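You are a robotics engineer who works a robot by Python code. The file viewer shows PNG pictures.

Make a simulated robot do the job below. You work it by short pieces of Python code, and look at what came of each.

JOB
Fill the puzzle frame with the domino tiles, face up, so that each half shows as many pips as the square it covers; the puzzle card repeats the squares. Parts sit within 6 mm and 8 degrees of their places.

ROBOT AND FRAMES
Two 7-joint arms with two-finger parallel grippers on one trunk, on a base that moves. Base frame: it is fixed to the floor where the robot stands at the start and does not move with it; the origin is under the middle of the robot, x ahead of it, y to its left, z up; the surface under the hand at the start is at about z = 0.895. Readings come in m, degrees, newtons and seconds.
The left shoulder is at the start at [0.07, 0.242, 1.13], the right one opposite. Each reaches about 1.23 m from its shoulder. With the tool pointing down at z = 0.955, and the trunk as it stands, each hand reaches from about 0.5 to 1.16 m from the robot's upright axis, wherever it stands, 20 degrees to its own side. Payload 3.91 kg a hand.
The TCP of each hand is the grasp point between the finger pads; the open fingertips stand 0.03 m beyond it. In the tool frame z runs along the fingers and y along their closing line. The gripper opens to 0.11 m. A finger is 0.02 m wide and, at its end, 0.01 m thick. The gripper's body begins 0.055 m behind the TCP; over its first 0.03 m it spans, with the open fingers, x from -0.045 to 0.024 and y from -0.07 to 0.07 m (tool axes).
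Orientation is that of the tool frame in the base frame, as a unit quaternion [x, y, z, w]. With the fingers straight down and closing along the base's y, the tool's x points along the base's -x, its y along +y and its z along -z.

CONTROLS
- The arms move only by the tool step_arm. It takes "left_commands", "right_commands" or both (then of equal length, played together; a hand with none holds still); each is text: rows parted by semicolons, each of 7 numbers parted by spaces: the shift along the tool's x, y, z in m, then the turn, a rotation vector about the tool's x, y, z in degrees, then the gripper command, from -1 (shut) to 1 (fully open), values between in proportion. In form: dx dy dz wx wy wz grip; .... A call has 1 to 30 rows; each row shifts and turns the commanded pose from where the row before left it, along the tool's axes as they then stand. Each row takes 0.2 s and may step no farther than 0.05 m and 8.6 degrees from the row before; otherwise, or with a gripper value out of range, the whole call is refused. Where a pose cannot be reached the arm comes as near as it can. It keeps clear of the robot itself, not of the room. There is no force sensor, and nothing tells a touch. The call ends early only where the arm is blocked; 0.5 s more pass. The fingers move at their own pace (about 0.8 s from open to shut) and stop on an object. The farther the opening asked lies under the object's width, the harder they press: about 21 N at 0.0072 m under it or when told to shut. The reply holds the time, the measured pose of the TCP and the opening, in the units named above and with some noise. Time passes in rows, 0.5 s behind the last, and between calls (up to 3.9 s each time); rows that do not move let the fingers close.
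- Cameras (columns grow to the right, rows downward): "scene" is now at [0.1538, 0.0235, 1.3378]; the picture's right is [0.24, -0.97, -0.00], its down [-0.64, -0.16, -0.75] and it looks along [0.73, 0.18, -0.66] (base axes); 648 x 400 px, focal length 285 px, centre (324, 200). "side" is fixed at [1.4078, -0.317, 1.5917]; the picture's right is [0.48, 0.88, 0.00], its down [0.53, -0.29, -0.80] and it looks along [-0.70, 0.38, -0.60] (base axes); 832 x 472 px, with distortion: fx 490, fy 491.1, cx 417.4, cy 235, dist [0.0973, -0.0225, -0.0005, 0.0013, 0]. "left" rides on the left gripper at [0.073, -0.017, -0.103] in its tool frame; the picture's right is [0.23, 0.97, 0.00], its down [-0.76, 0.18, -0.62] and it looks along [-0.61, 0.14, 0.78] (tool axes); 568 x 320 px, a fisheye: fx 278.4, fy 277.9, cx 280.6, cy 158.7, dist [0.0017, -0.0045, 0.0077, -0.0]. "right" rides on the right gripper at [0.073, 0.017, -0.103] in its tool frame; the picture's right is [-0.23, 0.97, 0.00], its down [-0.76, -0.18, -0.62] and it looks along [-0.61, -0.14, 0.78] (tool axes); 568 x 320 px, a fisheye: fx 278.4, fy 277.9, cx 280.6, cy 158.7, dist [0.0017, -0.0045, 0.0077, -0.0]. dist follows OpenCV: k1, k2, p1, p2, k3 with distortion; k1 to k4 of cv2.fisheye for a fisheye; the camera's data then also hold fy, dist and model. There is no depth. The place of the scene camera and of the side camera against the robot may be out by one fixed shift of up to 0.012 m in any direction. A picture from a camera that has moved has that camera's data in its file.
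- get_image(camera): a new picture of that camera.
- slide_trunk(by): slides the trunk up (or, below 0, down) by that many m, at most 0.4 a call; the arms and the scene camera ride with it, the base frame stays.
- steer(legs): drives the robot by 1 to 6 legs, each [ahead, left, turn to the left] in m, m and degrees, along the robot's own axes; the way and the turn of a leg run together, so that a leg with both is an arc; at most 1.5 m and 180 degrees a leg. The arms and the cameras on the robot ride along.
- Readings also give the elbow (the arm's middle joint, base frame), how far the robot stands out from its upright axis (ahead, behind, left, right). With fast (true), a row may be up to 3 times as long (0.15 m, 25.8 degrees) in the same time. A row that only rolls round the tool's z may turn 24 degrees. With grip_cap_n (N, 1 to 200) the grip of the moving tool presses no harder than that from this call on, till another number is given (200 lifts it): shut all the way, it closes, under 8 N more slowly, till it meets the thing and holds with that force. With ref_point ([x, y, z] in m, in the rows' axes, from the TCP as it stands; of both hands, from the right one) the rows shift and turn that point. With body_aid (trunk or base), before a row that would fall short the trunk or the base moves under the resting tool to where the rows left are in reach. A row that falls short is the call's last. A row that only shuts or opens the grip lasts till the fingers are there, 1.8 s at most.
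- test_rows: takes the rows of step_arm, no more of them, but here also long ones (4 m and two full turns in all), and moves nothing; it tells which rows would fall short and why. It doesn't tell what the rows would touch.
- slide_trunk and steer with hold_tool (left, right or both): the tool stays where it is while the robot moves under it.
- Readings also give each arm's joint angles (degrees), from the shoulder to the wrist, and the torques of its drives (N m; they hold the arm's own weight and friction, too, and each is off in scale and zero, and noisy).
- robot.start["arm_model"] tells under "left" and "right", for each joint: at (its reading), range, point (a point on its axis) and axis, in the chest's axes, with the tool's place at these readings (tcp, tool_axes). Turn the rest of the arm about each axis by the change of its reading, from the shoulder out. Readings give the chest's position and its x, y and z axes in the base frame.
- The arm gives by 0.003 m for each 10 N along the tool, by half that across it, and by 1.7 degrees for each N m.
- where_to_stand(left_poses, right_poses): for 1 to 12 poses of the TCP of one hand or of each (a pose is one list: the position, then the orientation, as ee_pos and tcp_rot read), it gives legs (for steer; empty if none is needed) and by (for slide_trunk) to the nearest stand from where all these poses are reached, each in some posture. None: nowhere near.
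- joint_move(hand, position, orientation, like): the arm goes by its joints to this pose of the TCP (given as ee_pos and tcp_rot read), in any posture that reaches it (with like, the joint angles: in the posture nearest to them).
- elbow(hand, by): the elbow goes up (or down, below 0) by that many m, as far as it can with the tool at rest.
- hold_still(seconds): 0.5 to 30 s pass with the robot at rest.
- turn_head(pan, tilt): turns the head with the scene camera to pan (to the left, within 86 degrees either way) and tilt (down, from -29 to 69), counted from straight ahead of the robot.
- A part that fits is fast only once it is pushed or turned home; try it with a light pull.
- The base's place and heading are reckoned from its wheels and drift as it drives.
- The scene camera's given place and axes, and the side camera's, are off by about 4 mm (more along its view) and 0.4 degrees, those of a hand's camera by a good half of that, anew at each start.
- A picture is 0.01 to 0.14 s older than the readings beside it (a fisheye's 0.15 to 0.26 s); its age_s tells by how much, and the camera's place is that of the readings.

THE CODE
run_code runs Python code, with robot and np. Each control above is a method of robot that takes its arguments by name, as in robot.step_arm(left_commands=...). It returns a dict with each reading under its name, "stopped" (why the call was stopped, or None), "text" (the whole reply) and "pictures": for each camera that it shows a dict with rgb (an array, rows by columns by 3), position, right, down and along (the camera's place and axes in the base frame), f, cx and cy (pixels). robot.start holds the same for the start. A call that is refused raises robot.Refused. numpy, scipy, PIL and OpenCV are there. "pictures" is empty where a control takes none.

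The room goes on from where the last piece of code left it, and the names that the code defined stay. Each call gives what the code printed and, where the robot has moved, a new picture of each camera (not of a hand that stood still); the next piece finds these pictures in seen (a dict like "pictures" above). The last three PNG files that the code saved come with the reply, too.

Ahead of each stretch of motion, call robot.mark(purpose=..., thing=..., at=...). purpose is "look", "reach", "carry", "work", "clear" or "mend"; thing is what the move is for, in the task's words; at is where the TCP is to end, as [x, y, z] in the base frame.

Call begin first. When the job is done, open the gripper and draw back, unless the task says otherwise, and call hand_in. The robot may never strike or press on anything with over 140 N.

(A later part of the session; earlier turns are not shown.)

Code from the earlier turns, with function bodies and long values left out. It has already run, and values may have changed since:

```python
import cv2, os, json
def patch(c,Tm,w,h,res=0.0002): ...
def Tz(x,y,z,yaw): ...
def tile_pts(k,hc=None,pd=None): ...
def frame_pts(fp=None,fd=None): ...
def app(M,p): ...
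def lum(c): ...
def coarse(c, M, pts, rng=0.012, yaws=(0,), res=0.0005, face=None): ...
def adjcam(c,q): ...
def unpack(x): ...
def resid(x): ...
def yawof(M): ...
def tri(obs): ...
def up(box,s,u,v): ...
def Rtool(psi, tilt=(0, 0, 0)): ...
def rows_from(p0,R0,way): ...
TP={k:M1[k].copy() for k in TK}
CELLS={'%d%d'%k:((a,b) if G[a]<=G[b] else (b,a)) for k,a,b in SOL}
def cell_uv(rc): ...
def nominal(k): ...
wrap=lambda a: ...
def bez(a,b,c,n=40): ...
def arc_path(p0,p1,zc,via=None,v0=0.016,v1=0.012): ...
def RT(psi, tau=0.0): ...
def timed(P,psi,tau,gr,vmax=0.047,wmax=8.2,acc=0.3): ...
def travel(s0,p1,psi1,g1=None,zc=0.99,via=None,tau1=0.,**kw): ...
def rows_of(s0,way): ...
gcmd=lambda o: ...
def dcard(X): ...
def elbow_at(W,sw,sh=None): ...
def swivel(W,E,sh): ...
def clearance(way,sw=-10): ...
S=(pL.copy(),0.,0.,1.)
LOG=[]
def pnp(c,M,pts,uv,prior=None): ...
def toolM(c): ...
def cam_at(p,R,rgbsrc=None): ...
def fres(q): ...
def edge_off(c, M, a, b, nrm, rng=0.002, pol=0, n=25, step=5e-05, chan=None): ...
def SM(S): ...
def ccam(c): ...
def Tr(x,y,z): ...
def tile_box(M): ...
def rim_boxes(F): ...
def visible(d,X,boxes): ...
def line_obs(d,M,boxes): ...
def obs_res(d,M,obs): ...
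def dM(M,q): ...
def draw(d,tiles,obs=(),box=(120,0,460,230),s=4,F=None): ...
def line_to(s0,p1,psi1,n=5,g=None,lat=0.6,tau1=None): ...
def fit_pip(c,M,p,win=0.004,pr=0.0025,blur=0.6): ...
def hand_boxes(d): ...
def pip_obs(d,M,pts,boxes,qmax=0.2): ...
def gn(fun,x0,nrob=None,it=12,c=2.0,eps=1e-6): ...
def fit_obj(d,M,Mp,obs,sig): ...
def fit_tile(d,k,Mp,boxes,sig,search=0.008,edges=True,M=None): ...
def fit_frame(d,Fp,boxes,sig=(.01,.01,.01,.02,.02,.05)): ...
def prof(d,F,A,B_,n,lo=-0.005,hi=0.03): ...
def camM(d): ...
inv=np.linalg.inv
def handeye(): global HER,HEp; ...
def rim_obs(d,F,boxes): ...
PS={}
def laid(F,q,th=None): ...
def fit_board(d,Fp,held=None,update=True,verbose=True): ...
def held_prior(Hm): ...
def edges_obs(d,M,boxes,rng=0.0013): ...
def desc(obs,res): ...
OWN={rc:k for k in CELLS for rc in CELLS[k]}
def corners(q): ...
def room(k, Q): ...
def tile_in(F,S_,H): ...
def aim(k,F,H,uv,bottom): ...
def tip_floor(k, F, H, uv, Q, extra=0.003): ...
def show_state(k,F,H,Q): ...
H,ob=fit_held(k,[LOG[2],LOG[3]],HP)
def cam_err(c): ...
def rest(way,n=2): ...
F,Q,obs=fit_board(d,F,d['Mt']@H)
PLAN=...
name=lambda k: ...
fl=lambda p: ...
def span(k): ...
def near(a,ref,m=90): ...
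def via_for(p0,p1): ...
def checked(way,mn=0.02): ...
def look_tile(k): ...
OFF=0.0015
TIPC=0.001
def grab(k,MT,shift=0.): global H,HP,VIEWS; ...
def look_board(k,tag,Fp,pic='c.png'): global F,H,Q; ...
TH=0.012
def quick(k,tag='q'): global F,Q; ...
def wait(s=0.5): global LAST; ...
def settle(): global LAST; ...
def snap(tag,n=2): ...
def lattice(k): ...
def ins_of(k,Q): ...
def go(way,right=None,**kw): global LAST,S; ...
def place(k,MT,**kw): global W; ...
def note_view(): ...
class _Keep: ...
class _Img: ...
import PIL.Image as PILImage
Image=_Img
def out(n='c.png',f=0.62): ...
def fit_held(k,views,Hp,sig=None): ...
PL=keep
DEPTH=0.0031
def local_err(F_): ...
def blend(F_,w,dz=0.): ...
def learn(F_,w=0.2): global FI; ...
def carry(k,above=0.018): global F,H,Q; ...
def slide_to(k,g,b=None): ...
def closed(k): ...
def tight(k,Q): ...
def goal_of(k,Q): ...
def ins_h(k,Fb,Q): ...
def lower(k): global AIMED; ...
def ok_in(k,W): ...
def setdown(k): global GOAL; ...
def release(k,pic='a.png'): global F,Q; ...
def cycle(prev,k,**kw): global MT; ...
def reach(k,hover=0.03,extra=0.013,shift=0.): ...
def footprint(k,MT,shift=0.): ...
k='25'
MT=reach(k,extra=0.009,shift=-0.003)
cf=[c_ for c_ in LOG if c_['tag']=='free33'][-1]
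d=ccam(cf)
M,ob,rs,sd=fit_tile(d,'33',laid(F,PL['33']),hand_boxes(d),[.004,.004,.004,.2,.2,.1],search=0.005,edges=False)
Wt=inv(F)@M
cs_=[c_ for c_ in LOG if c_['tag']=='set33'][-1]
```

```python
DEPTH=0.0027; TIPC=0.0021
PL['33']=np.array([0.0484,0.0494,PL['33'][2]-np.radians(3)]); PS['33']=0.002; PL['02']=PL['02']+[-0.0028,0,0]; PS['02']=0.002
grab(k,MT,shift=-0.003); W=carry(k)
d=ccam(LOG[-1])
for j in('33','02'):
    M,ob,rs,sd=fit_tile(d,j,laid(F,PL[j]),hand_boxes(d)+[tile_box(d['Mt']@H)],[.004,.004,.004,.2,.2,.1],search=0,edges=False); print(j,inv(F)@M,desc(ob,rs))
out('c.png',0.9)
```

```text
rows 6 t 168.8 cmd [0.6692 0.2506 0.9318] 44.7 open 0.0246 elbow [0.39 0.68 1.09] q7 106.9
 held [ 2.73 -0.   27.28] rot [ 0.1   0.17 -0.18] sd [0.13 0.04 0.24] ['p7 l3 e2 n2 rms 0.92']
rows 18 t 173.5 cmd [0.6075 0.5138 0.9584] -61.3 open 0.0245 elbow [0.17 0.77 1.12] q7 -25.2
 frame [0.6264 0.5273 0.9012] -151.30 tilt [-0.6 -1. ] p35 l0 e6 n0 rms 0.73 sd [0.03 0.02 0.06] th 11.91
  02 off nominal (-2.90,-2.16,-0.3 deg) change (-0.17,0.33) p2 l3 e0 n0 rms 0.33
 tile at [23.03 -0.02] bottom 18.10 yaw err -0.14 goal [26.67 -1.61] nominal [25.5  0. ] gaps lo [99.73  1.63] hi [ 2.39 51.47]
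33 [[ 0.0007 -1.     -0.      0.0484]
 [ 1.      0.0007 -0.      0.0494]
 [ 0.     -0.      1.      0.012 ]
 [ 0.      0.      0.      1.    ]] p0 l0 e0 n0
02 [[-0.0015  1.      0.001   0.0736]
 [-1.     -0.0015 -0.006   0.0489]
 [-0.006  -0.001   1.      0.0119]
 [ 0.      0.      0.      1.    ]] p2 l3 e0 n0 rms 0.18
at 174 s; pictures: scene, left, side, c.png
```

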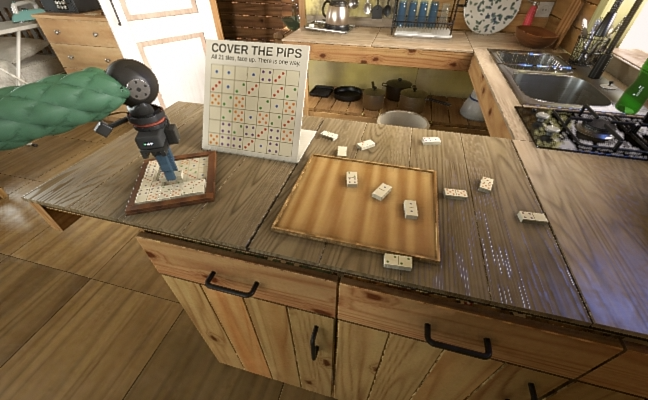

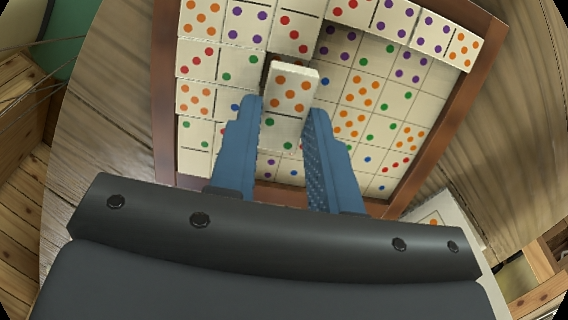

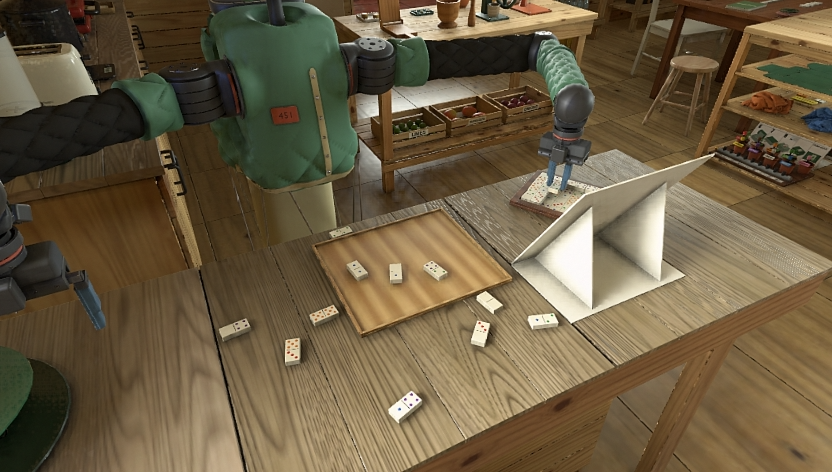

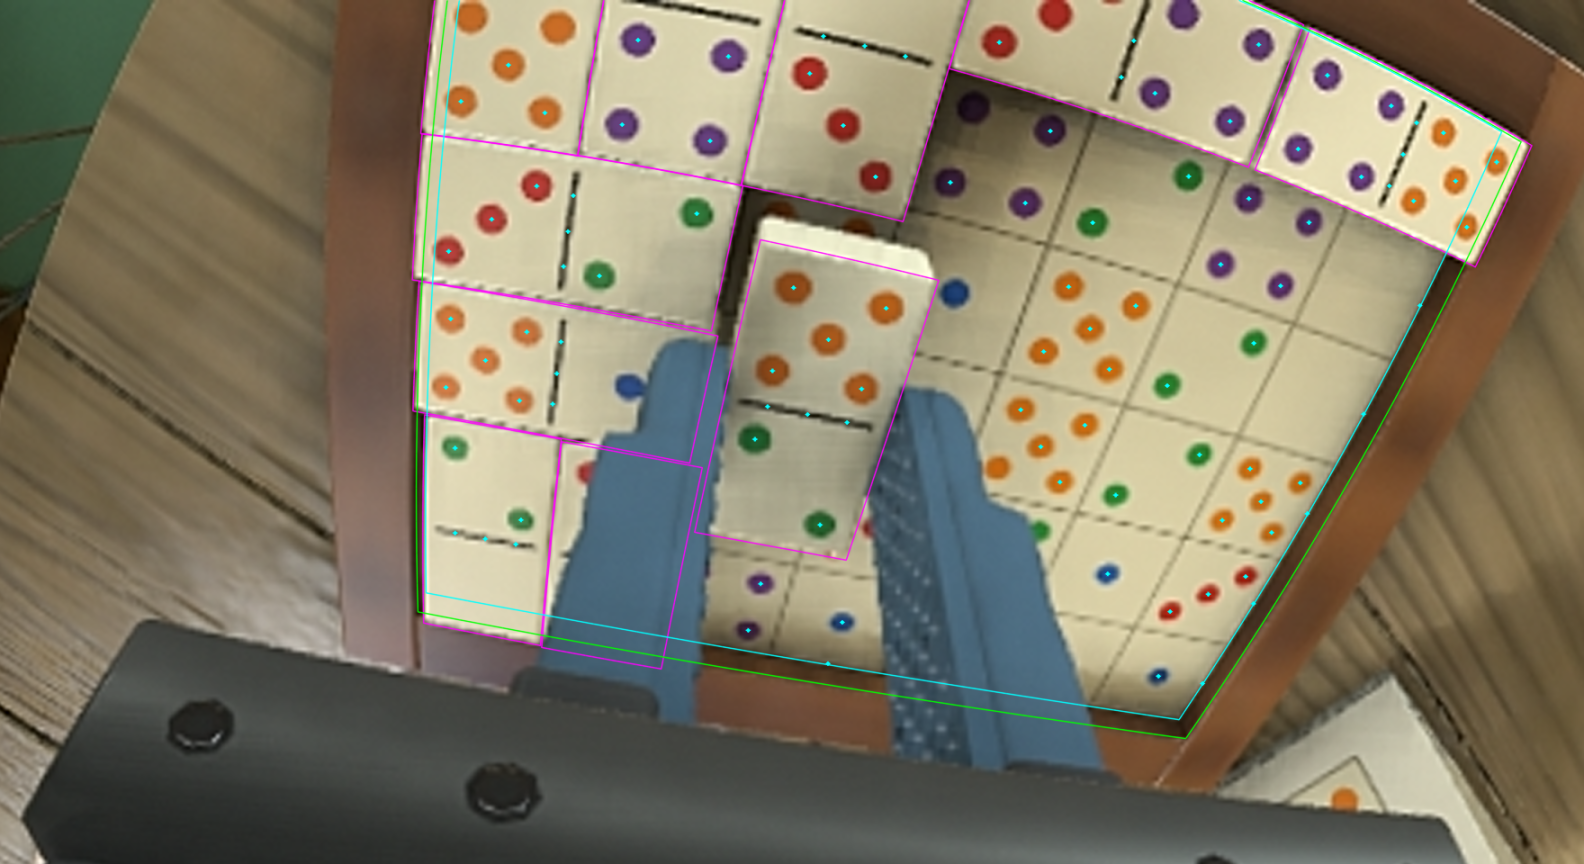

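```python
def sep(a,b):
    A_,B_=corners(a),corners(b); best=-9
    for q in(a,b):
        for an in(q[2],q[2]+np.pi/2):
            n=np.array([np.cos(an),np.sin(an)]); pa,pb=A_@n,B_@n; best=max(best,pb.min()-pa.max(),pa.min()-pb.max())
    return best
def qof(k,uv): return np.array([uv[0],uv[1],np.radians(nominal(k)[2])])
def ins_of(k,Q):
    g,off,lo,hi=goal_of(k,Q); t0=np.array([g[0] if off[0]==0 else hi[0]+off[0],g[1] if off[1]==0 else lo[1]+off[1]]); cl=closed(k)
    cands=[(a,b) for a in(np.arange(0,.006,.0002) if not cl[0] else [0]) for b in(np.arange(0,.006,.0002) if not cl[1] else [0])]
    nb=[j for j in Q if j!=k and sep(qof(k,t0),Q[j])<0.008]
    for a,b in sorted(cands,key=lambda v:v[0]+v[1]):
        t=t0+[-a,b]
        if all(sep(qof(k,t),Q[j])>0.0013 for j in nb): return t
    print('  no clear way in'); return t0
def adjacent(k): return {OWN.get((r+dr,c+dc)) for r,c in CELLS[k] for dr,dc in((0,1),(1,0),(0,-1),(-1,0))}
def slide_via(k,a,g,Q):
    def pen(path):
        X=np.vstack([np.linspace(path[i],path[i+1],12) for i in range(len(path)-1)])
        return min([sep(qof(k,x),Q[j]) for j in Q if j not in adjacent(k) for x in X]+[0.001])
    opts=[None,np.array([a[0],g[1]]),np.array([g[0],a[1]])]; sc=[pen([a,g])+0.0003]+[pen([a,v,g]) for v in opts[1:]]
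    return opts[int(np.argmax(sc))] if sc[0]<0.0001 else None
def goal_of(k,Q):
    lo,hi=room(k,Q); la=lattice(k); off=np.array([-OFF,OFF]); cl=closed(k); tg=tight(k,Q)
    g=np.array([np.clip(la[0]-0.0001,hi[0]-0.0001,hi[0]+0.005),np.clip(la[1]+0.0001,lo[1]-0.005,lo[1]+0.0001)])
    for a,s_ in((0,-1),(1,1)):
        if tg[a]: g[a]+=s_*0.0005
        elif cl[a]: g[a]=(lo[a]+hi[a])/2; off[a]=0
    return g,off,lo,hi
def setdown(k):
    global GOAL
    Fb=blend(F,0.7)
    g,off,lo,hi=goal_of(k,Q); need=tip_floor(k,Fb,H,g,Q); b=max(need+TIPC-0.0002,0.0005)
    tgt,psi=aim(k,Fb,H,g,b); GOAL=g; via=slide_via(k,tile_in(F,S,H)[:2,3],g,Q); print(' set to',(g*1000).round(2),'%.2f'%(b*1000),'via',via)
    way=[]; s0=S; n=2 if np.linalg.norm(tgt[:2]-S[0][:2])<0.004 else 3
    if via is not None:
        way=line_to(S,np.r_[aim(k,Fb,H,via,b)[0][:2],S[0][2]],psi,2,lat=1.0); s0=way[-1]
    if any(tight(k,Q)):
        way+=line_to(s0,np.r_[tgt[:2],S[0][2]],psi,n,lat=1.0); way+=line_to(way[-1],tgt,psi,3)
    else: way+=line_to(s0,tgt,psi,n,lat=1.0)
    go(rest(way,1))
    for j in PS: PS[j]=max(PS[j],0.00029)
    # tiles that were pushed: move their guesses along
    for j in sorted([j for j in PL if j in adjacent(k)]):
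        s_=sep(qof(k,g),PL[j])
        if s_<-0.0006: PS[j]=0.002; print('  pushed',j,round(s_*1000,1))
    W=look_board(k,'set',F); learn(F); return W
def release(k,pic='a.png'):
    global F,Q
    W=tile_in(F,S,H); PL[k]=np.array([W[0,3],W[1,3],np.radians(yawof(W))]); PS[k]=0.001
    robot.mark(purpose='clear',thing=name(k),at=fl(S[0]))
    go(rest([(*S[:3],gcmd(span(k)+0.007))],1))
    for j in adjacent(k):
        if j in PS: PS[j]=max(PS[j],0.0005)
    c=snap('free'+k); d=ccam(c); F,Q,obs=fit_board(d,F)
    M,ob,rs,sd=fit_tile(d,k,laid(F,PL[k]),hand_boxes(d),[.002,.002,.002,.05,.05,.05],search=0,edges=False); Wt=inv(F)@M; tl=np.degrees(np.arccos(Wt[2,2]))
    lo,hi=room(k,PL); print(' ',k,'gaps lo',((PL[k][:2]-lo)*1000).round(2),'hi',((hi-PL[k][:2])*1000).round(2),'free fit: top %.1f (sd %.1f) tilt %.1f'%(Wt[2,3]*1000,sd[2]*1000,tl))
    Image.fromarray(draw(d,[laid(F,Q[j]) for j in Q],obs,(60,0,500,240),4,F)).save(pic)
    assert abs(Wt[2,3]-TH)<0.0008+2*sd[2] and tl<3,'tile may not lie flat'
print(ins_of(k,Q),goal_of(k,Q)[0])
W=lower(k); assert ok_in(k,W); W=setdown(k); out()
```

```text
[ 0.0219 -0.0002] [ 0.0266 -0.0016]
 lower to [21.92 -0.16] 5.26
rows 5 t 175.4 cmd [0.609  0.5147 0.9449] -61.2 open 0.0245 elbow [0.17 0.77 1.12] q7 -25.8
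 frame [0.6266 0.5266 0.9009] -151.43 tilt [0.3 2.8] p34 l0 e5 n0 rms 0.72 sd [0.02 0.02 0.05] th 11.82
 tile at [21.11 -0.69] bottom 4.82 yaw err 0.06 goal [26.57 -1.54] nominal [25.5  0. ] gaps lo [97.81  0.95] hi [ 4.34 52.14]
 set to [26.57 -1.54] 4.77 via None
rows 4 t 176.8 cmd [0.604  0.513  0.9447] -61.3 open 0.0245 elbow [0.17 0.78 1.12] q7 -25.5
  pushed 15 -1.1
 held [ 2.77 -0.   27.15] rot [ 0.25  0.12 -0.17] sd [0.1  0.03 0.19] ['p7 l3 e2 n2 rms 0.99', 'p7 l3 e0 n0 rms 0.72']
 frame [0.627  0.5268 0.9009] -151.47 tilt [0.  3.1] p35 l0 e4 n0 rms 0.67 sd [0.03 0.02 0.06] th 11.88
  15 off nominal (0.55,-1.50,-0.2 deg) change (1.22,0.09) p5 l3 e0 n0 rms 0.97
 tile at [26.77 -1.56] bottom 4.65 yaw err 0.03 goal [26.66 -1.56] nominal [25.5  0. ] gaps lo [103.47   0.1 ] hi [-0.   53.01]
at 177 s; pictures: scene, left, side, c.png
```

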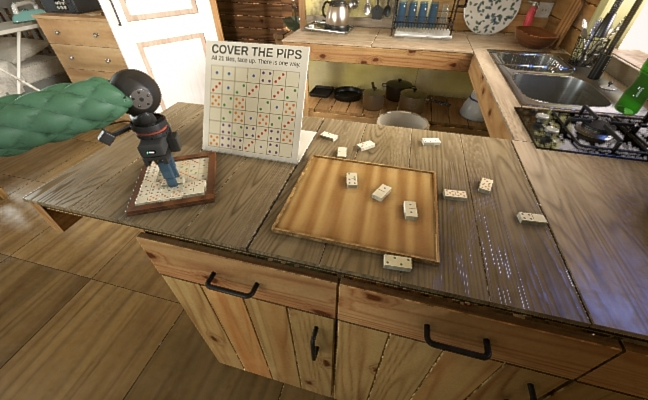

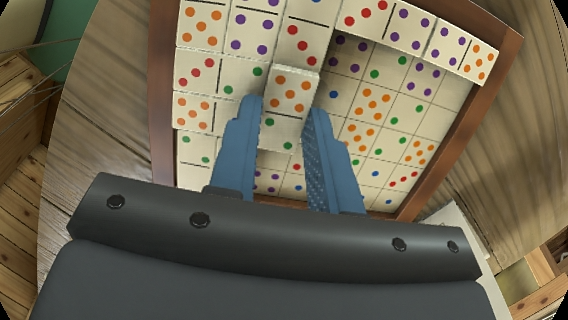

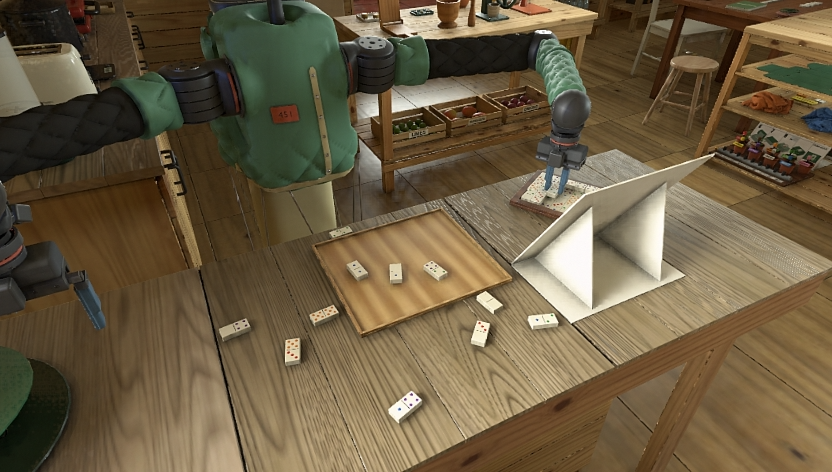

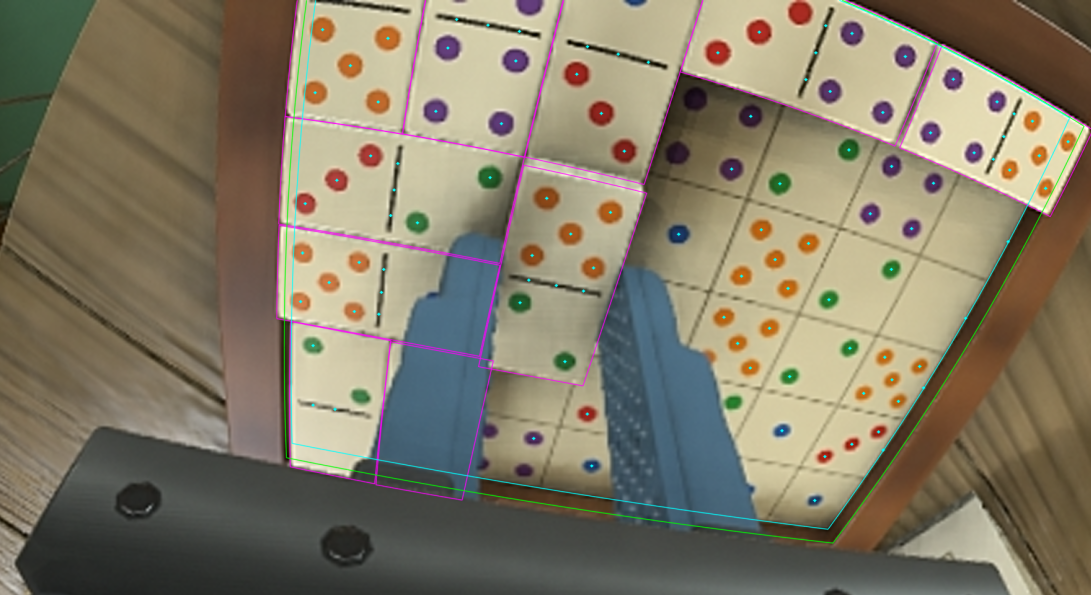

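```python
note_view()
try:
    release('25'); k='04'; MT=reach(k); grab(k,MT); W=carry(k)
finally: out('a.png',0.55); out('c.png',0.8)
```

```text
rows 2 t 178.1 cmd [0.604  0.513  0.9447] -61.3 open 0.032 elbow [0.17 0.78 1.12] q7 -25.5
 frame [0.6269 0.5268 0.9007] -151.47 tilt [-1.   3.5] p34 l0 e4 n0 rms 0.73 sd [0.03 0.02 0.05] th 11.88
  13 off nominal (1.28,-0.67,-0.1 deg) change (0.04,0.01) p3 l3 e0 n0 rms 0.35
  23 off nominal (0.61,-1.36,0.0 deg) change (0.02,0.01) p5 l3 e0 n0 rms 0.37
  15 off nominal (0.58,-1.58,0.1 deg) change (0.03,-0.08) p5 l0 e0 n0 rms 0.80
  25 off nominal (1.06,-1.53,-0.1 deg) change (-0.21,0.03) p7 l3 e0 n0 rms 0.60
  25 gaps lo [103.26   0.11] hi [ 0.24 52.98] free fit: top 12.1 (sd 0.3) tilt 0.5
rows 23 t 184.1 cmd [ 0.6857 -0.3185  0.9657] 3.6 open 0.0634 elbow [0.61 0.18 1.11] q7 90.3
 tile 04 [ 0.6887 -0.3189  0.9056] 93.7 vs plan [ 3.  -0.4 -0.1] 0.1 p4 l3 e8 n4 rms 0.44 sd [0.06 0.16 0.33]
rows 6 t 187.3 cmd [ 0.6887 -0.3189  0.9329] 3.7 open 0.0491 elbow [0.61 0.19 1.1 ] q7 90.2
 held [ 0.75 -0.12 27.99] rot [-0.02  0.08 -0.13] sd [0.06 0.15 0.27] ['p4 l3 e4 n3 rms 0.32']
rows 25 t 193.0 cmd [0.6311 0.4724 0.9593] -151.3 open 0.0491 elbow [0.21 0.76 1.11] q7 -111.4
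 frame [0.627  0.5274 0.9007] -151.55 tilt [ 0.6 -3.4] p16 l0 e2 n0 rms 0.68 sd [0.02 0.02 0.06] th 11.91
  33 off nominal (-2.40,-1.80,-0.5 deg) change (0.20,-0.20) p2 l1 e0 n0 rms 0.31
 tile at [21.8  50.07] bottom 18.77 yaw err 0.10 goal [26.57 49.97] nominal [25.5 51. ] gaps lo [98.5   1.58] hi [1.59 1.38]
at 194 s; pictures: scene, left, side, a.png, c.png
```

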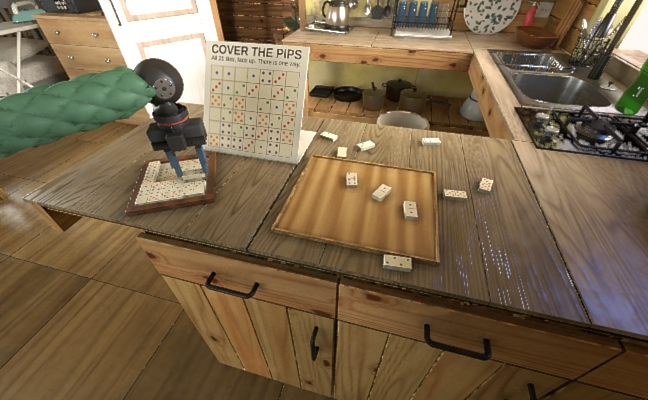

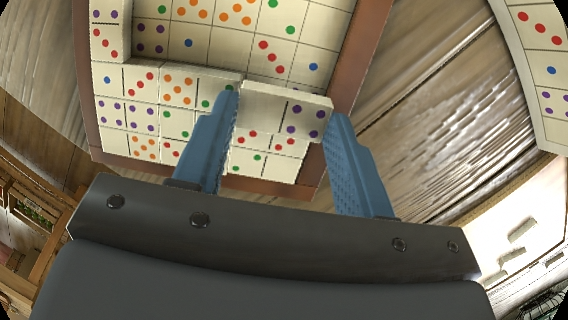

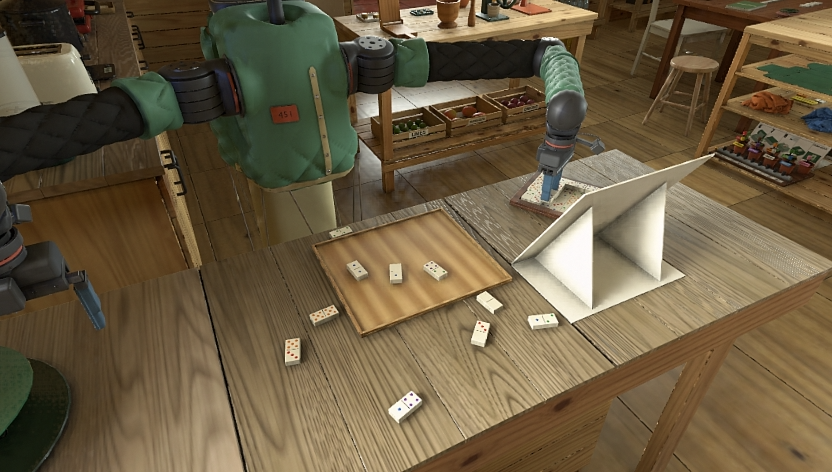

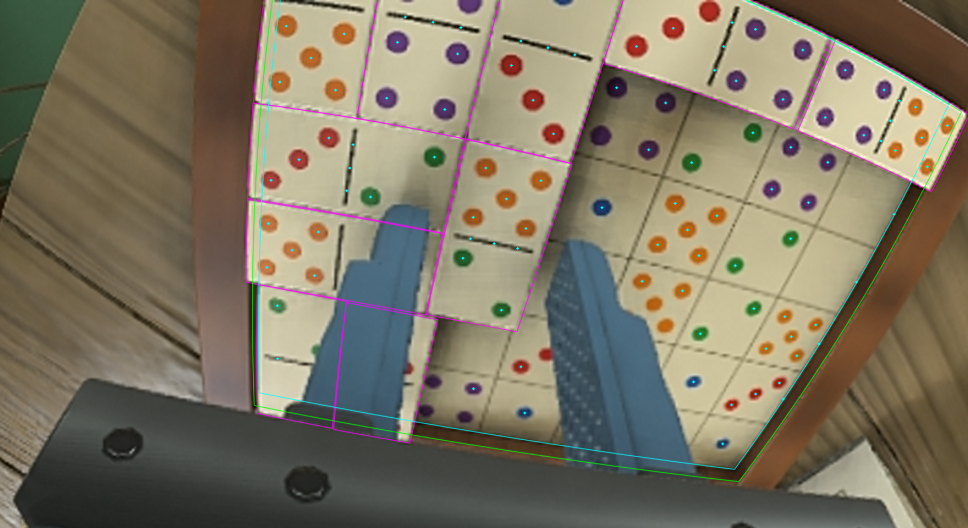

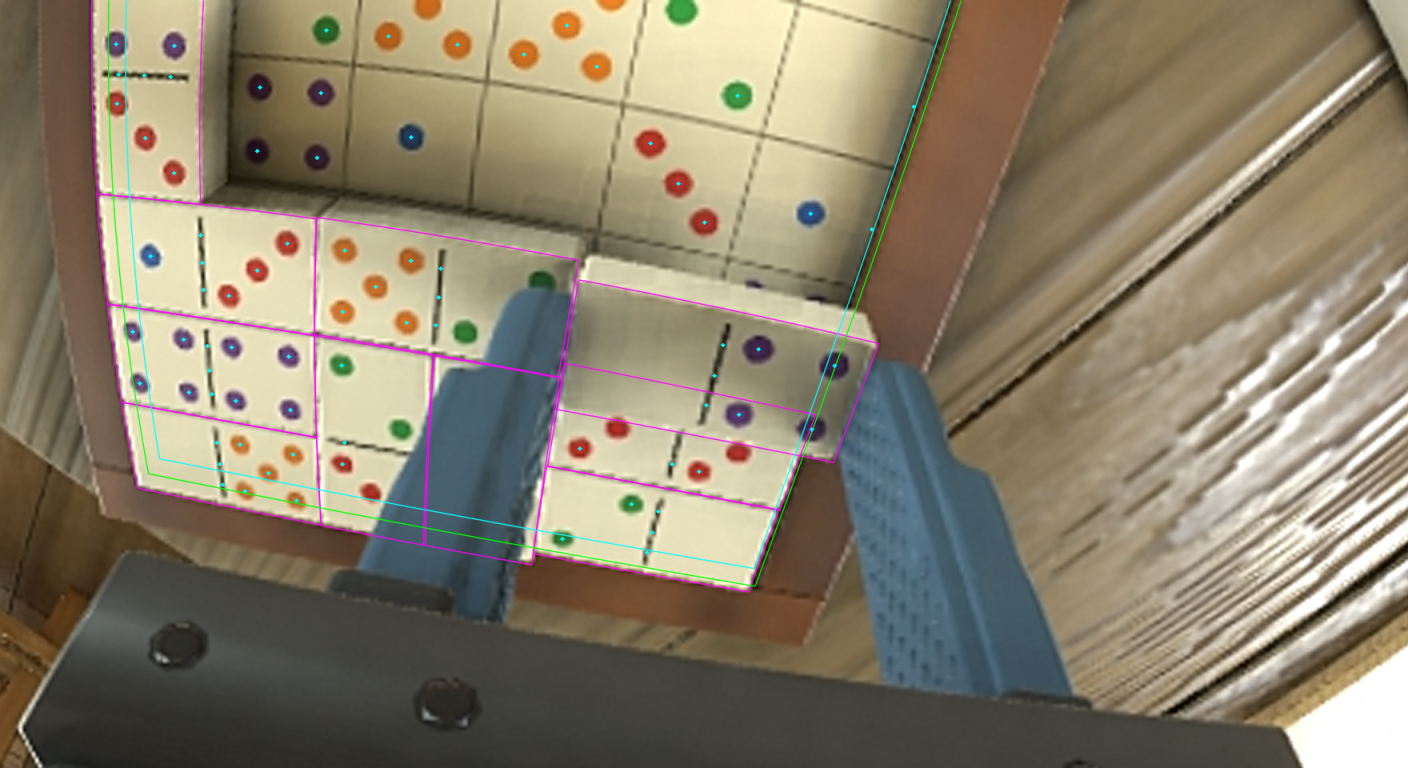

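```python
def push_guess(k,g):
    # move the guesses of tiles that the held tile has pushed along +u or -v
    front=[qof(k,g)]; names=[k]
    while front:
        a=front.pop(); n_=names.pop(); A_=corners(a)
        for j in PL:
            if j==n_ or j==k or j not in adjacent(n_): continue
            B_=corners(PL[j])
            if sep(a,PL[j])<-0.0006:
                du=A_[:,0].max()-B_[:,0].min(); dv=B_[:,1].max()-A_[:,1].min()
                if min(du,dv)>0.006: continue
                PL[j]=PL[j]+([du,0,0] if du<dv else [0,-dv,0]); PS[j]=0.0015; print('  pushed',j,round(min(du,dv)*1000,1)); front.append(PL[j]); names.append(j)
def setdown(k):
    global GOAL
    Fb=blend(F,0.7)
    g,off,lo,hi=goal_of(k,Q); need=tip_floor(k,Fb,H,g,Q); b=max(need+TIPC-0.0002,0.0005)
    tgt,psi=aim(k,Fb,H,g,b); GOAL=g; via=slide_via(k,tile_in(F,S,H)[:2,3],g,Q); print(' set to',(g*1000).round(2),'%.2f'%(b*1000),'via',via)
    way=[]; s0=S; n=2 if np.linalg.norm(tgt[:2]-S[0][:2])<0.004 else 3
    if via is not None:
        way=line_to(S,np.r_[aim(k,Fb,H,via,b)[0][:2],S[0][2]],psi,2,lat=1.0); s0=way[-1]
    if any(tight(k,Q)):
        way+=line_to(s0,np.r_[tgt[:2],S[0][2]],psi,n,lat=1.0); way+=line_to(way[-1],tgt,psi,3)
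    else: way+=line_to(s0,tgt,psi,n,lat=1.0)
    go(rest(way,1))
    for j in PS: PS[j]=max(PS[j],0.00029)
    push_guess(k,g)
    W=look_board(k,'set',F); learn(F); return W
try:
    W=lower(k); assert ok_in(k,W); W=setdown(k)
finally: out()
```

```text
lower to [21.88 49.97] 4.35
rows 5 t 194.7 cmd [0.6311 0.4725 0.9448] -151.4 open 0.0491 elbow [0.21 0.76 1.11] q7 -111.5
 frame [0.6258 0.527  0.9005] -151.60 tilt [ 0.  -3.5] p16 l0 e2 n0 rms 0.58 sd [0.02 0.01 0.05] th 11.92
 tile at [20.56 50.33] bottom 4.46 yaw err 0.08 goal [26.57 49.94] nominal [25.5 51. ] gaps lo [97.26  1.9 ] hi [2.88 1.12]
Traceback (most recent call last):
  File "code43", line 30, in <module>
    W=lower(k); assert ok_in(k,W); W=setdown(k)
                       ~~~~~^^^^^
AssertionError
at 195 s; pictures: scene, left, side, c.png
```

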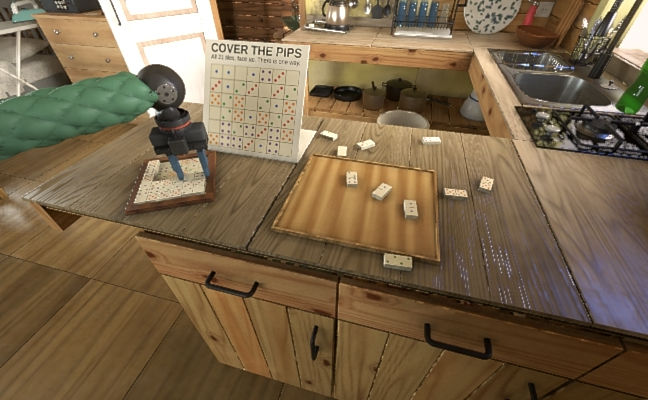

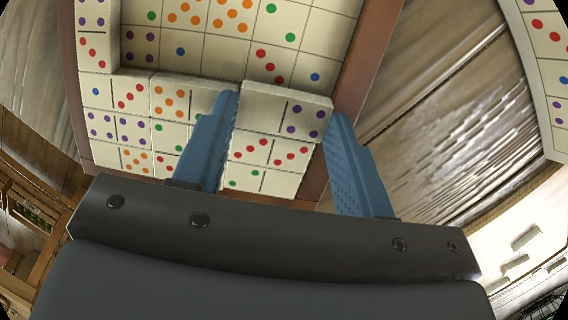

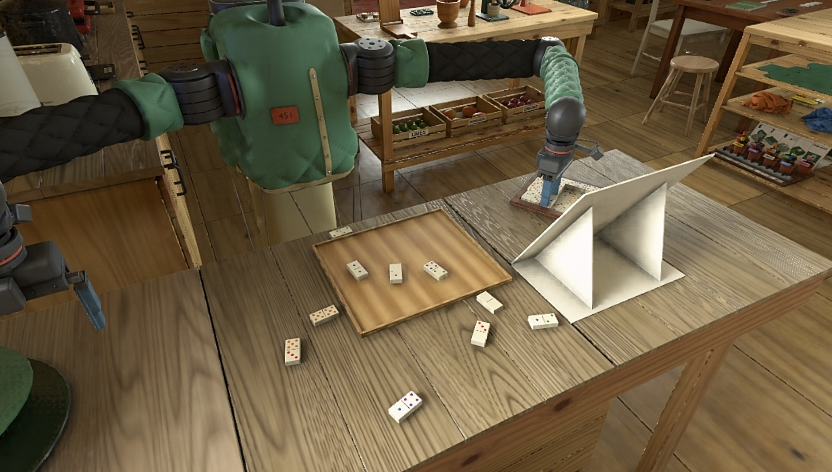

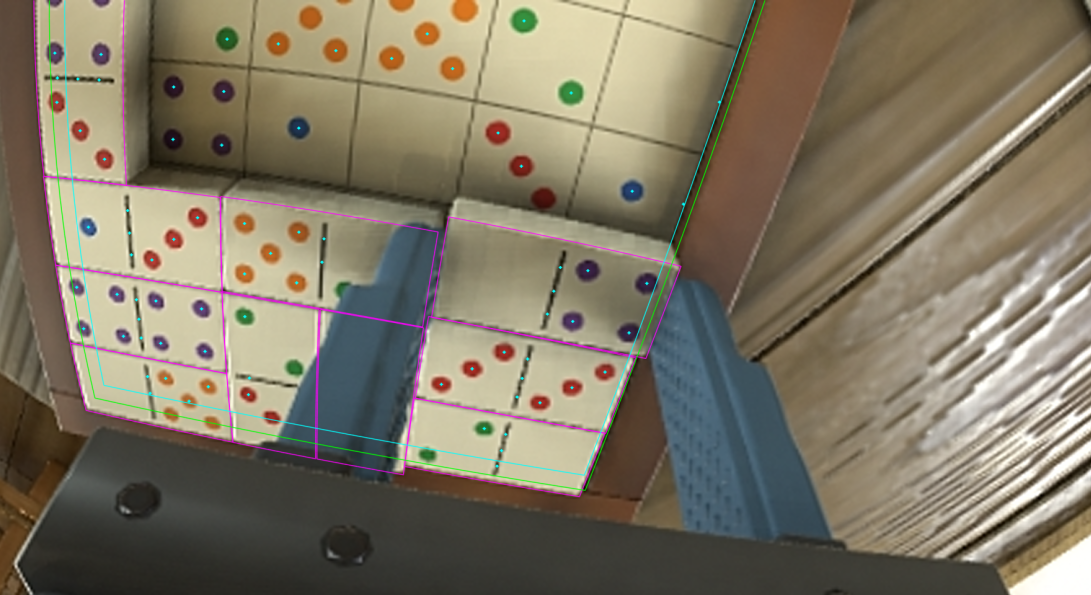

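```python
try: W=setdown(k)
finally: out()
```

```text
set to [26.57 49.94] 3.82 via None
rows 4 t 196.4 cmd [0.626  0.47   0.9443] -151.4 open 0.0491 elbow [0.21 0.77 1.11] q7 -111.0
  pushed 33 3.1
  pushed 02 3.6
 held [ 0.73 -0.11 28.05] rot [-0.08  0.11 -0.15] sd [0.05 0.12 0.22] ['p4 l3 e4 n3 rms 0.30', 'p4 l3 e0 n0 rms 0.44']
 frame [0.6263 0.5266 0.9008] -151.60 tilt [ 1.  -3.4] p13 l0 e2 n0 rms 0.58 sd [0.02 0.01 0.05] th 11.85
  02 off nominal (-0.01,-2.23,-0.0 deg) change (-0.72,-0.06) p2 l3 e0 n0 rms 0.13
  33 off nominal (0.53,-1.97,0.0 deg) change (-0.25,-0.25) p6 l3 e0 n0 rms 0.51
 tile at [26.45 49.49] bottom 3.61 yaw err 0.08 goal [26.57 49.94] nominal [25.5 51. ] gaps lo [103.15   1.06] hi [0.08 1.96]
at 197 s; pictures: scene, left, side, c.png
```

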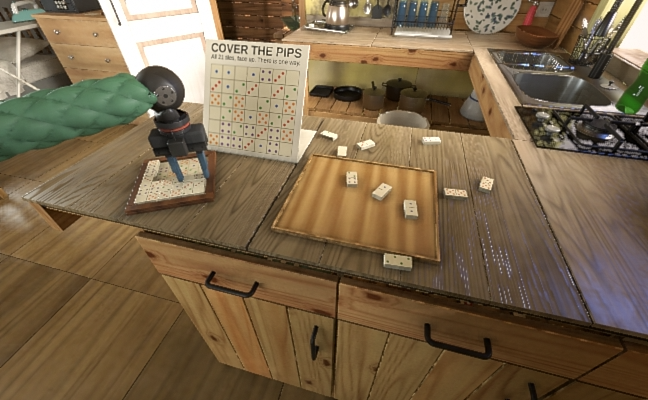

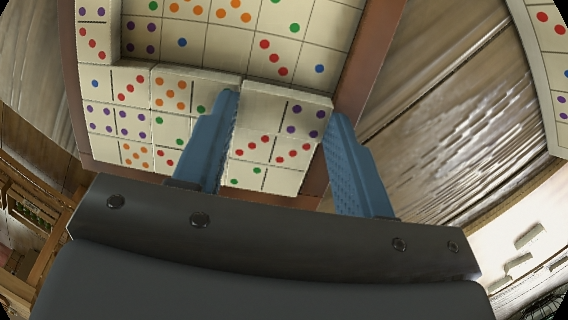

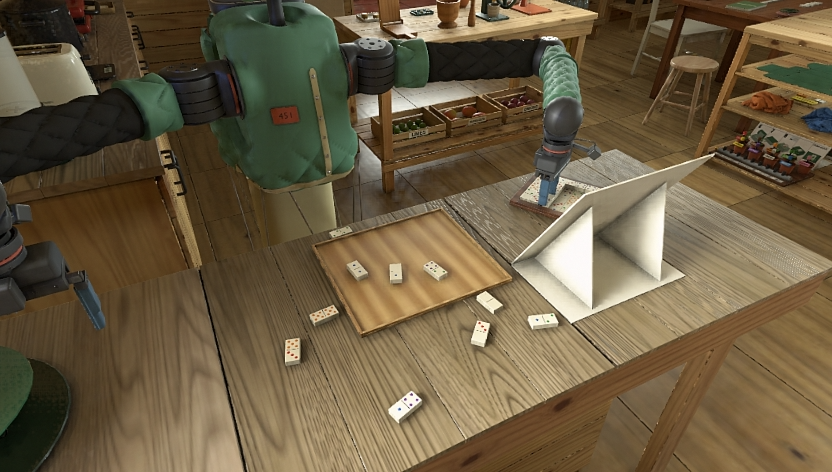

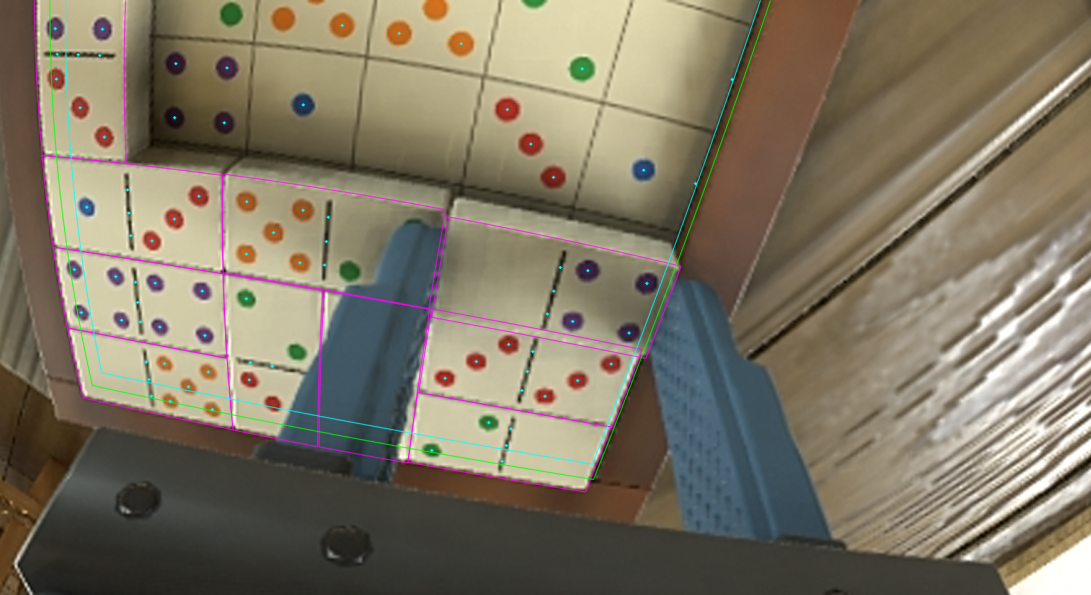

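```python
OFF=0.0019
PLAN.update({'14':('W',-75,-61),'55':('W',-87,-61),'11':('L',-84,-61)})
def tight(k,Q): return closed(k)
def goal_of(k,Q):
    lo,hi=room(k,Q); la=lattice(k); off=np.array([-OFF,OFF]); cl=closed(k)
    g=np.array([np.clip(la[0]-0.0001,hi[0]-0.0001,hi[0]+0.005),np.clip(la[1]+0.0001,lo[1]-0.005,lo[1]+0.0001)])
    if cl[0]: g[0]=max((lo[0]+hi[0])/2,min(lo[0]+0.0016,g[0]))
    if cl[1]: g[1]=min((lo[1]+hi[1])/2,max(hi[1]-0.0016,g[1]))
    return g,off,lo,hi
def ok_in(k,W): return np.abs(W[:2,3]-AIMED[:2]).max()<0.0018 and abs(W[2,3]-TH-AIMED[2])<0.0014
k='14'
try: cycle('04',k)
finally: out()
```

```text
rows 2 t 197.7 cmd [0.626  0.47   0.9443] -151.4 open 0.0577 elbow [0.21 0.77 1.11] q7 -111.0
 frame [0.6262 0.5268 0.9011] -151.60 tilt [-0.7 -2.4] p13 l0 e2 n0 rms 0.56 sd [0.02 0.01 0.05] th 11.91
  33 off nominal (0.60,-1.94,-0.0 deg) change (0.07,0.03) p6 l3 e0 n0 rms 0.58
  25 off nominal (1.04,-1.55,0.0 deg) change (-0.05,0.05) p5 l2 e0 n0 rms 0.36
  04 off nominal (1.06,-1.19,0.0 deg) change (0.11,0.32) p4 l3 e0 n0 rms 0.37
  04 gaps lo [103.26   1.34] hi [0.04 1.64] free fit: top 12.0 (sd 0.4) tilt 0.1
rows 21 t 203.5 cmd [ 0.9817 -0.1156  0.9652] -75.4 open 0.0385 elbow [0.61 0.24 1.12] q7 -26.6
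 tile 14 [ 0.9838 -0.116   0.9051] 105.2 vs plan [ 2.1 -0.5 -0. ] 0.5 p5 l3 e6 n2 rms 0.67 sd [0.13 0.05 0.3 ]
rows 6 t 206.6 cmd [ 0.9838 -0.116   0.9324] -74.8 open 0.0244 elbow [0.61 0.24 1.11] q7 -26.1
 held [ 0.35 -0.06 27.05] rot [-0.04  0.15 -0.18] sd [0.14 0.04 0.26] ['p5 l3 e2 n2 rms 0.86']
rows 23 t 212.0 cmd [0.6154 0.5486 0.9583] -61.3 open 0.0244 elbow [0.16 0.78 1.12] q7 -30.0
 frame [0.6267 0.5261 0.9008] -151.44 tilt [-0.2  5.8] p10 l0 e2 n0 rms 0.99 sd [0.03 0.04 0.08] th 11.92
 tile at [ -0.82 -25.32] bottom 18.70 yaw err -0.02 goal [  1.52 -26.52] nominal [  0.  -25.5] gaps lo [75.88  1.3 ] hi [ 2.29 76.77]
 lower to [ -0.43 -24.72] 5.46
rows 5 t 213.8 cmd [0.6154 0.5485 0.9448] -61.3 open 0.0244 elbow [0.16 0.78 1.12] q7 -30.0
 frame [0.6261 0.5265 0.9009] -151.42 tilt [-0.3  5.6] p10 l0 e2 n0 rms 0.75 sd [0.03 0.04 0.07] th 11.82
 tile at [ -1.08 -24.7 ] bottom 5.15 yaw err -0.03 goal [  1.52 -26.49] nominal [  0.  -25.5] gaps lo [75.62  1.89] hi [ 2.55 76.15]
 set to [  1.52 -26.49] 4.96 via None
rows 3 t 215.0 cmd [0.6125 0.5489 0.9446] -61.2 open 0.0244 elbow [0.16 0.78 1.12] q7 -29.9
 held [ 0.36 -0.07 26.95] rot [-0.06  0.05 -0.19] sd [0.11 0.03 0.2 ] ['p5 l3 e2 n2 rms 1.03', 'p5 l3 e0 n0 rms 0.75']
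 frame [0.6266 0.5267 0.9014] -151.43 tilt [0.6 5. ] p10 l0 e2 n0 rms 0.74 sd [0.04 0.05 0.08] th 11.80
 tile at [  1.82 -26.57] bottom 4.43 yaw err -0.00 goal [  1.52 -26.6 ] nominal [  0.  -25.5] gaps lo [78.52  0.13] hi [-0.35 78.02]
at 216 s; pictures: scene, left, side, c.png
```

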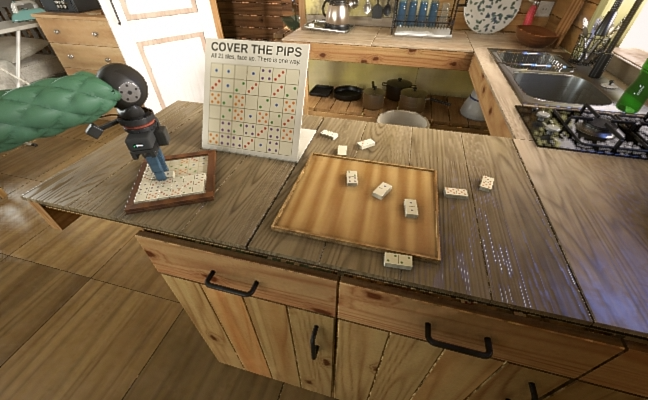

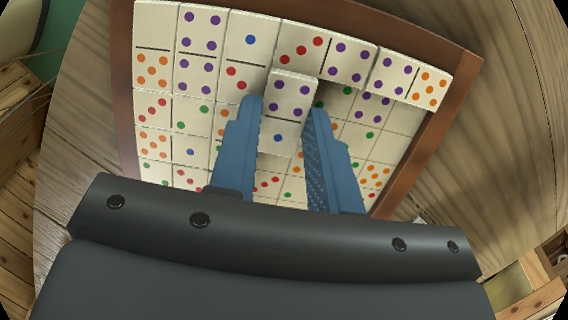

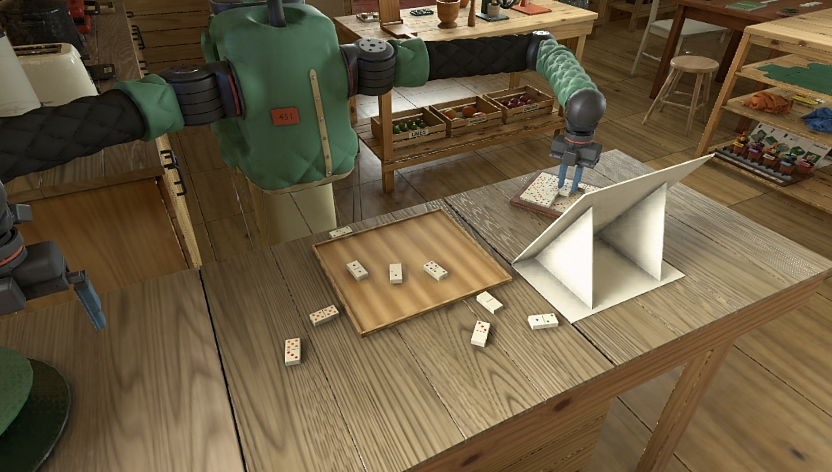

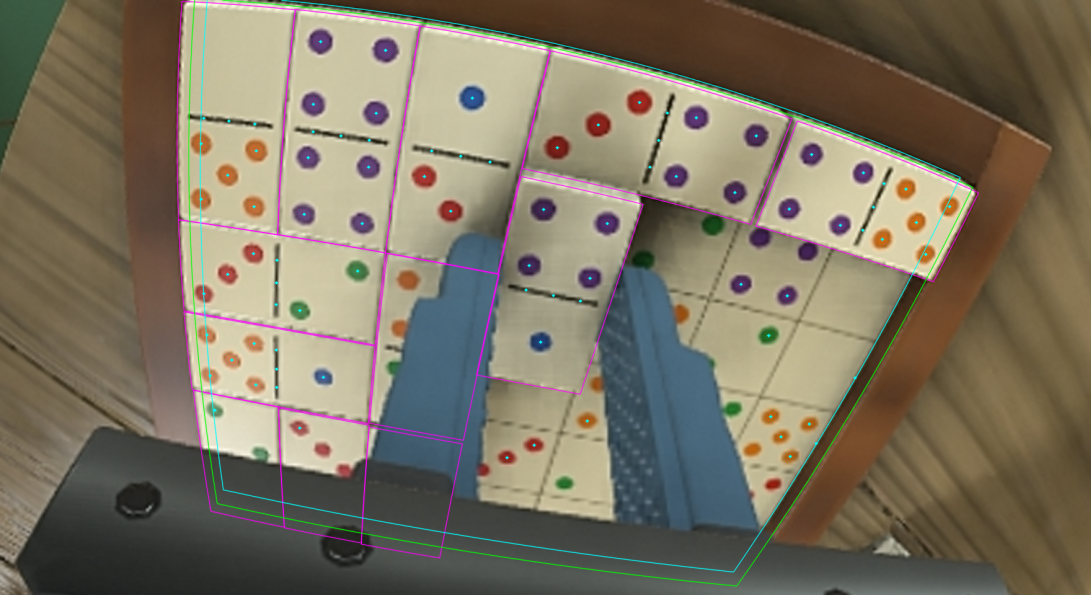

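```python
k='03'
try: cycle('14',k)
finally: out()
```

```text
rows 2 t 216.3 cmd [0.6125 0.5489 0.9446] -61.2 open 0.0322 elbow [0.16 0.78 1.12] q7 -30.0
 frame [0.6264 0.5264 0.9009] -151.44 tilt [-1.1  5.4] p9 l0 e2 n0 rms 0.70 sd [0.03 0.04 0.07] th 11.86
  13 off nominal (1.32,-0.66,-0.0 deg) change (-0.04,0.01) p2 l3 e0 n0 rms 0.16
  34 off nominal (1.98,-0.45,0.0 deg) change (-0.02,0.01) p7 l3 e0 n0 rms 0.37
  14 off nominal (1.74,-1.12,0.1 deg) change (-0.08,-0.05) p5 l3 e0 n0 rms 0.57
  14 gaps lo [78.44  0.06] hi [-0.27 78.07] free fit: top 11.7 (sd 0.3) tilt 0.5
rows 18 t 221.5 cmd [0.9119 0.0773 0.9649] -46.7 open 0.0376 elbow [0.57 0.45 1.11] q7 5.9
 tile 03 [0.9126 0.0764 0.9048] 133.3 vs plan [ 0.7 -0.9 -0.1] 0.0 p3 l3 e6 n2 rms 0.79 sd [0.17 0.07 0.41]
rows 6 t 224.4 cmd [0.9126 0.0764 0.9321] -46.7 open 0.0244 elbow [0.57 0.45 1.09] q7 5.8
 held [-0.15 -0.01 27.28] rot [-0.01  0.33 -0.12] sd [0.18 0.07 0.33] ['p3 l3 e2 n0 rms 0.62']
rows 26 t 230.7 cmd [0.6391 0.5048 0.9587] 118.7 open 0.0244 elbow [0.2  0.77 1.11] q7 154.2
 frame [0.6265 0.5286 0.9008] -151.16 tilt [-4.6 -2.8] p21 l0 e4 n0 rms 0.66 sd [0.02 0.03 0.09] th 11.99
  25 off nominal (1.27,-1.48,0.4 deg) change (0.29,0.06) p1 l0 e0 n0 rms 0.04
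 tile at [ 0.32 26.69] bottom 18.71 yaw err -0.31 goal [ 1.52 23.56] nominal [ 0.  25.5] gaps lo [77.02  3.23] hi [ 1.27 24.76]
 lower to [-0.31 25.36] 5.16
rows 5 t 232.5 cmd [0.639 0.505 0.945] 118.8 open 0.0244 elbow [0.2  0.77 1.11] q7 154.6
 frame [0.6266 0.5278 0.9006] -151.52 tilt [-5.7 -3.4] p20 l0 e4 n0 rms 0.63 sd [0.02 0.03 0.08] th 11.91
  25 off nominal (1.26,-1.38,0.3 deg) change (-0.01,0.11) p1 l0 e0 n0 rms 0.02
 tile at [-0.14 25.66] bottom 5.23 yaw err 0.21 goal [ 1.52 23.56] nominal [ 0.  25.5] gaps lo [76.56  2.2 ] hi [ 1.76 25.79]
 set to [ 1.52 23.56] 4.66 via None
rows 3 t 233.7 cmd [0.6365 0.5059 0.9445] 118.6 open 0.0244 elbow [0.2  0.77 1.11] q7 154.6
 held [-0.14 -0.04 27.23] rot [-0.02  0.34 -0.13] sd [0.16 0.06 0.3 ] ['p3 l3 e2 n0 rms 0.65', 'p3 l3 e0 n0 rms 0.63']
 frame [0.6268 0.528  0.9007] -151.67 tilt [-5.8 -4.1] p21 l0 e4 n0 rms 0.71 sd [0.02 0.03 0.08] th 12.07
  25 off nominal (1.28,-1.34,0.3 deg) change (0.02,0.04) p1 l0 e0 n0 rms 0.01
 tile at [ 1.81 23.86] bottom 4.66 yaw err 0.19 goal [ 1.53 23.65] nominal [ 0.  25.5] gaps lo [78.51  0.27] hi [-0.18 27.59]
at 234 s; pictures: scene, left, side, c.png
```

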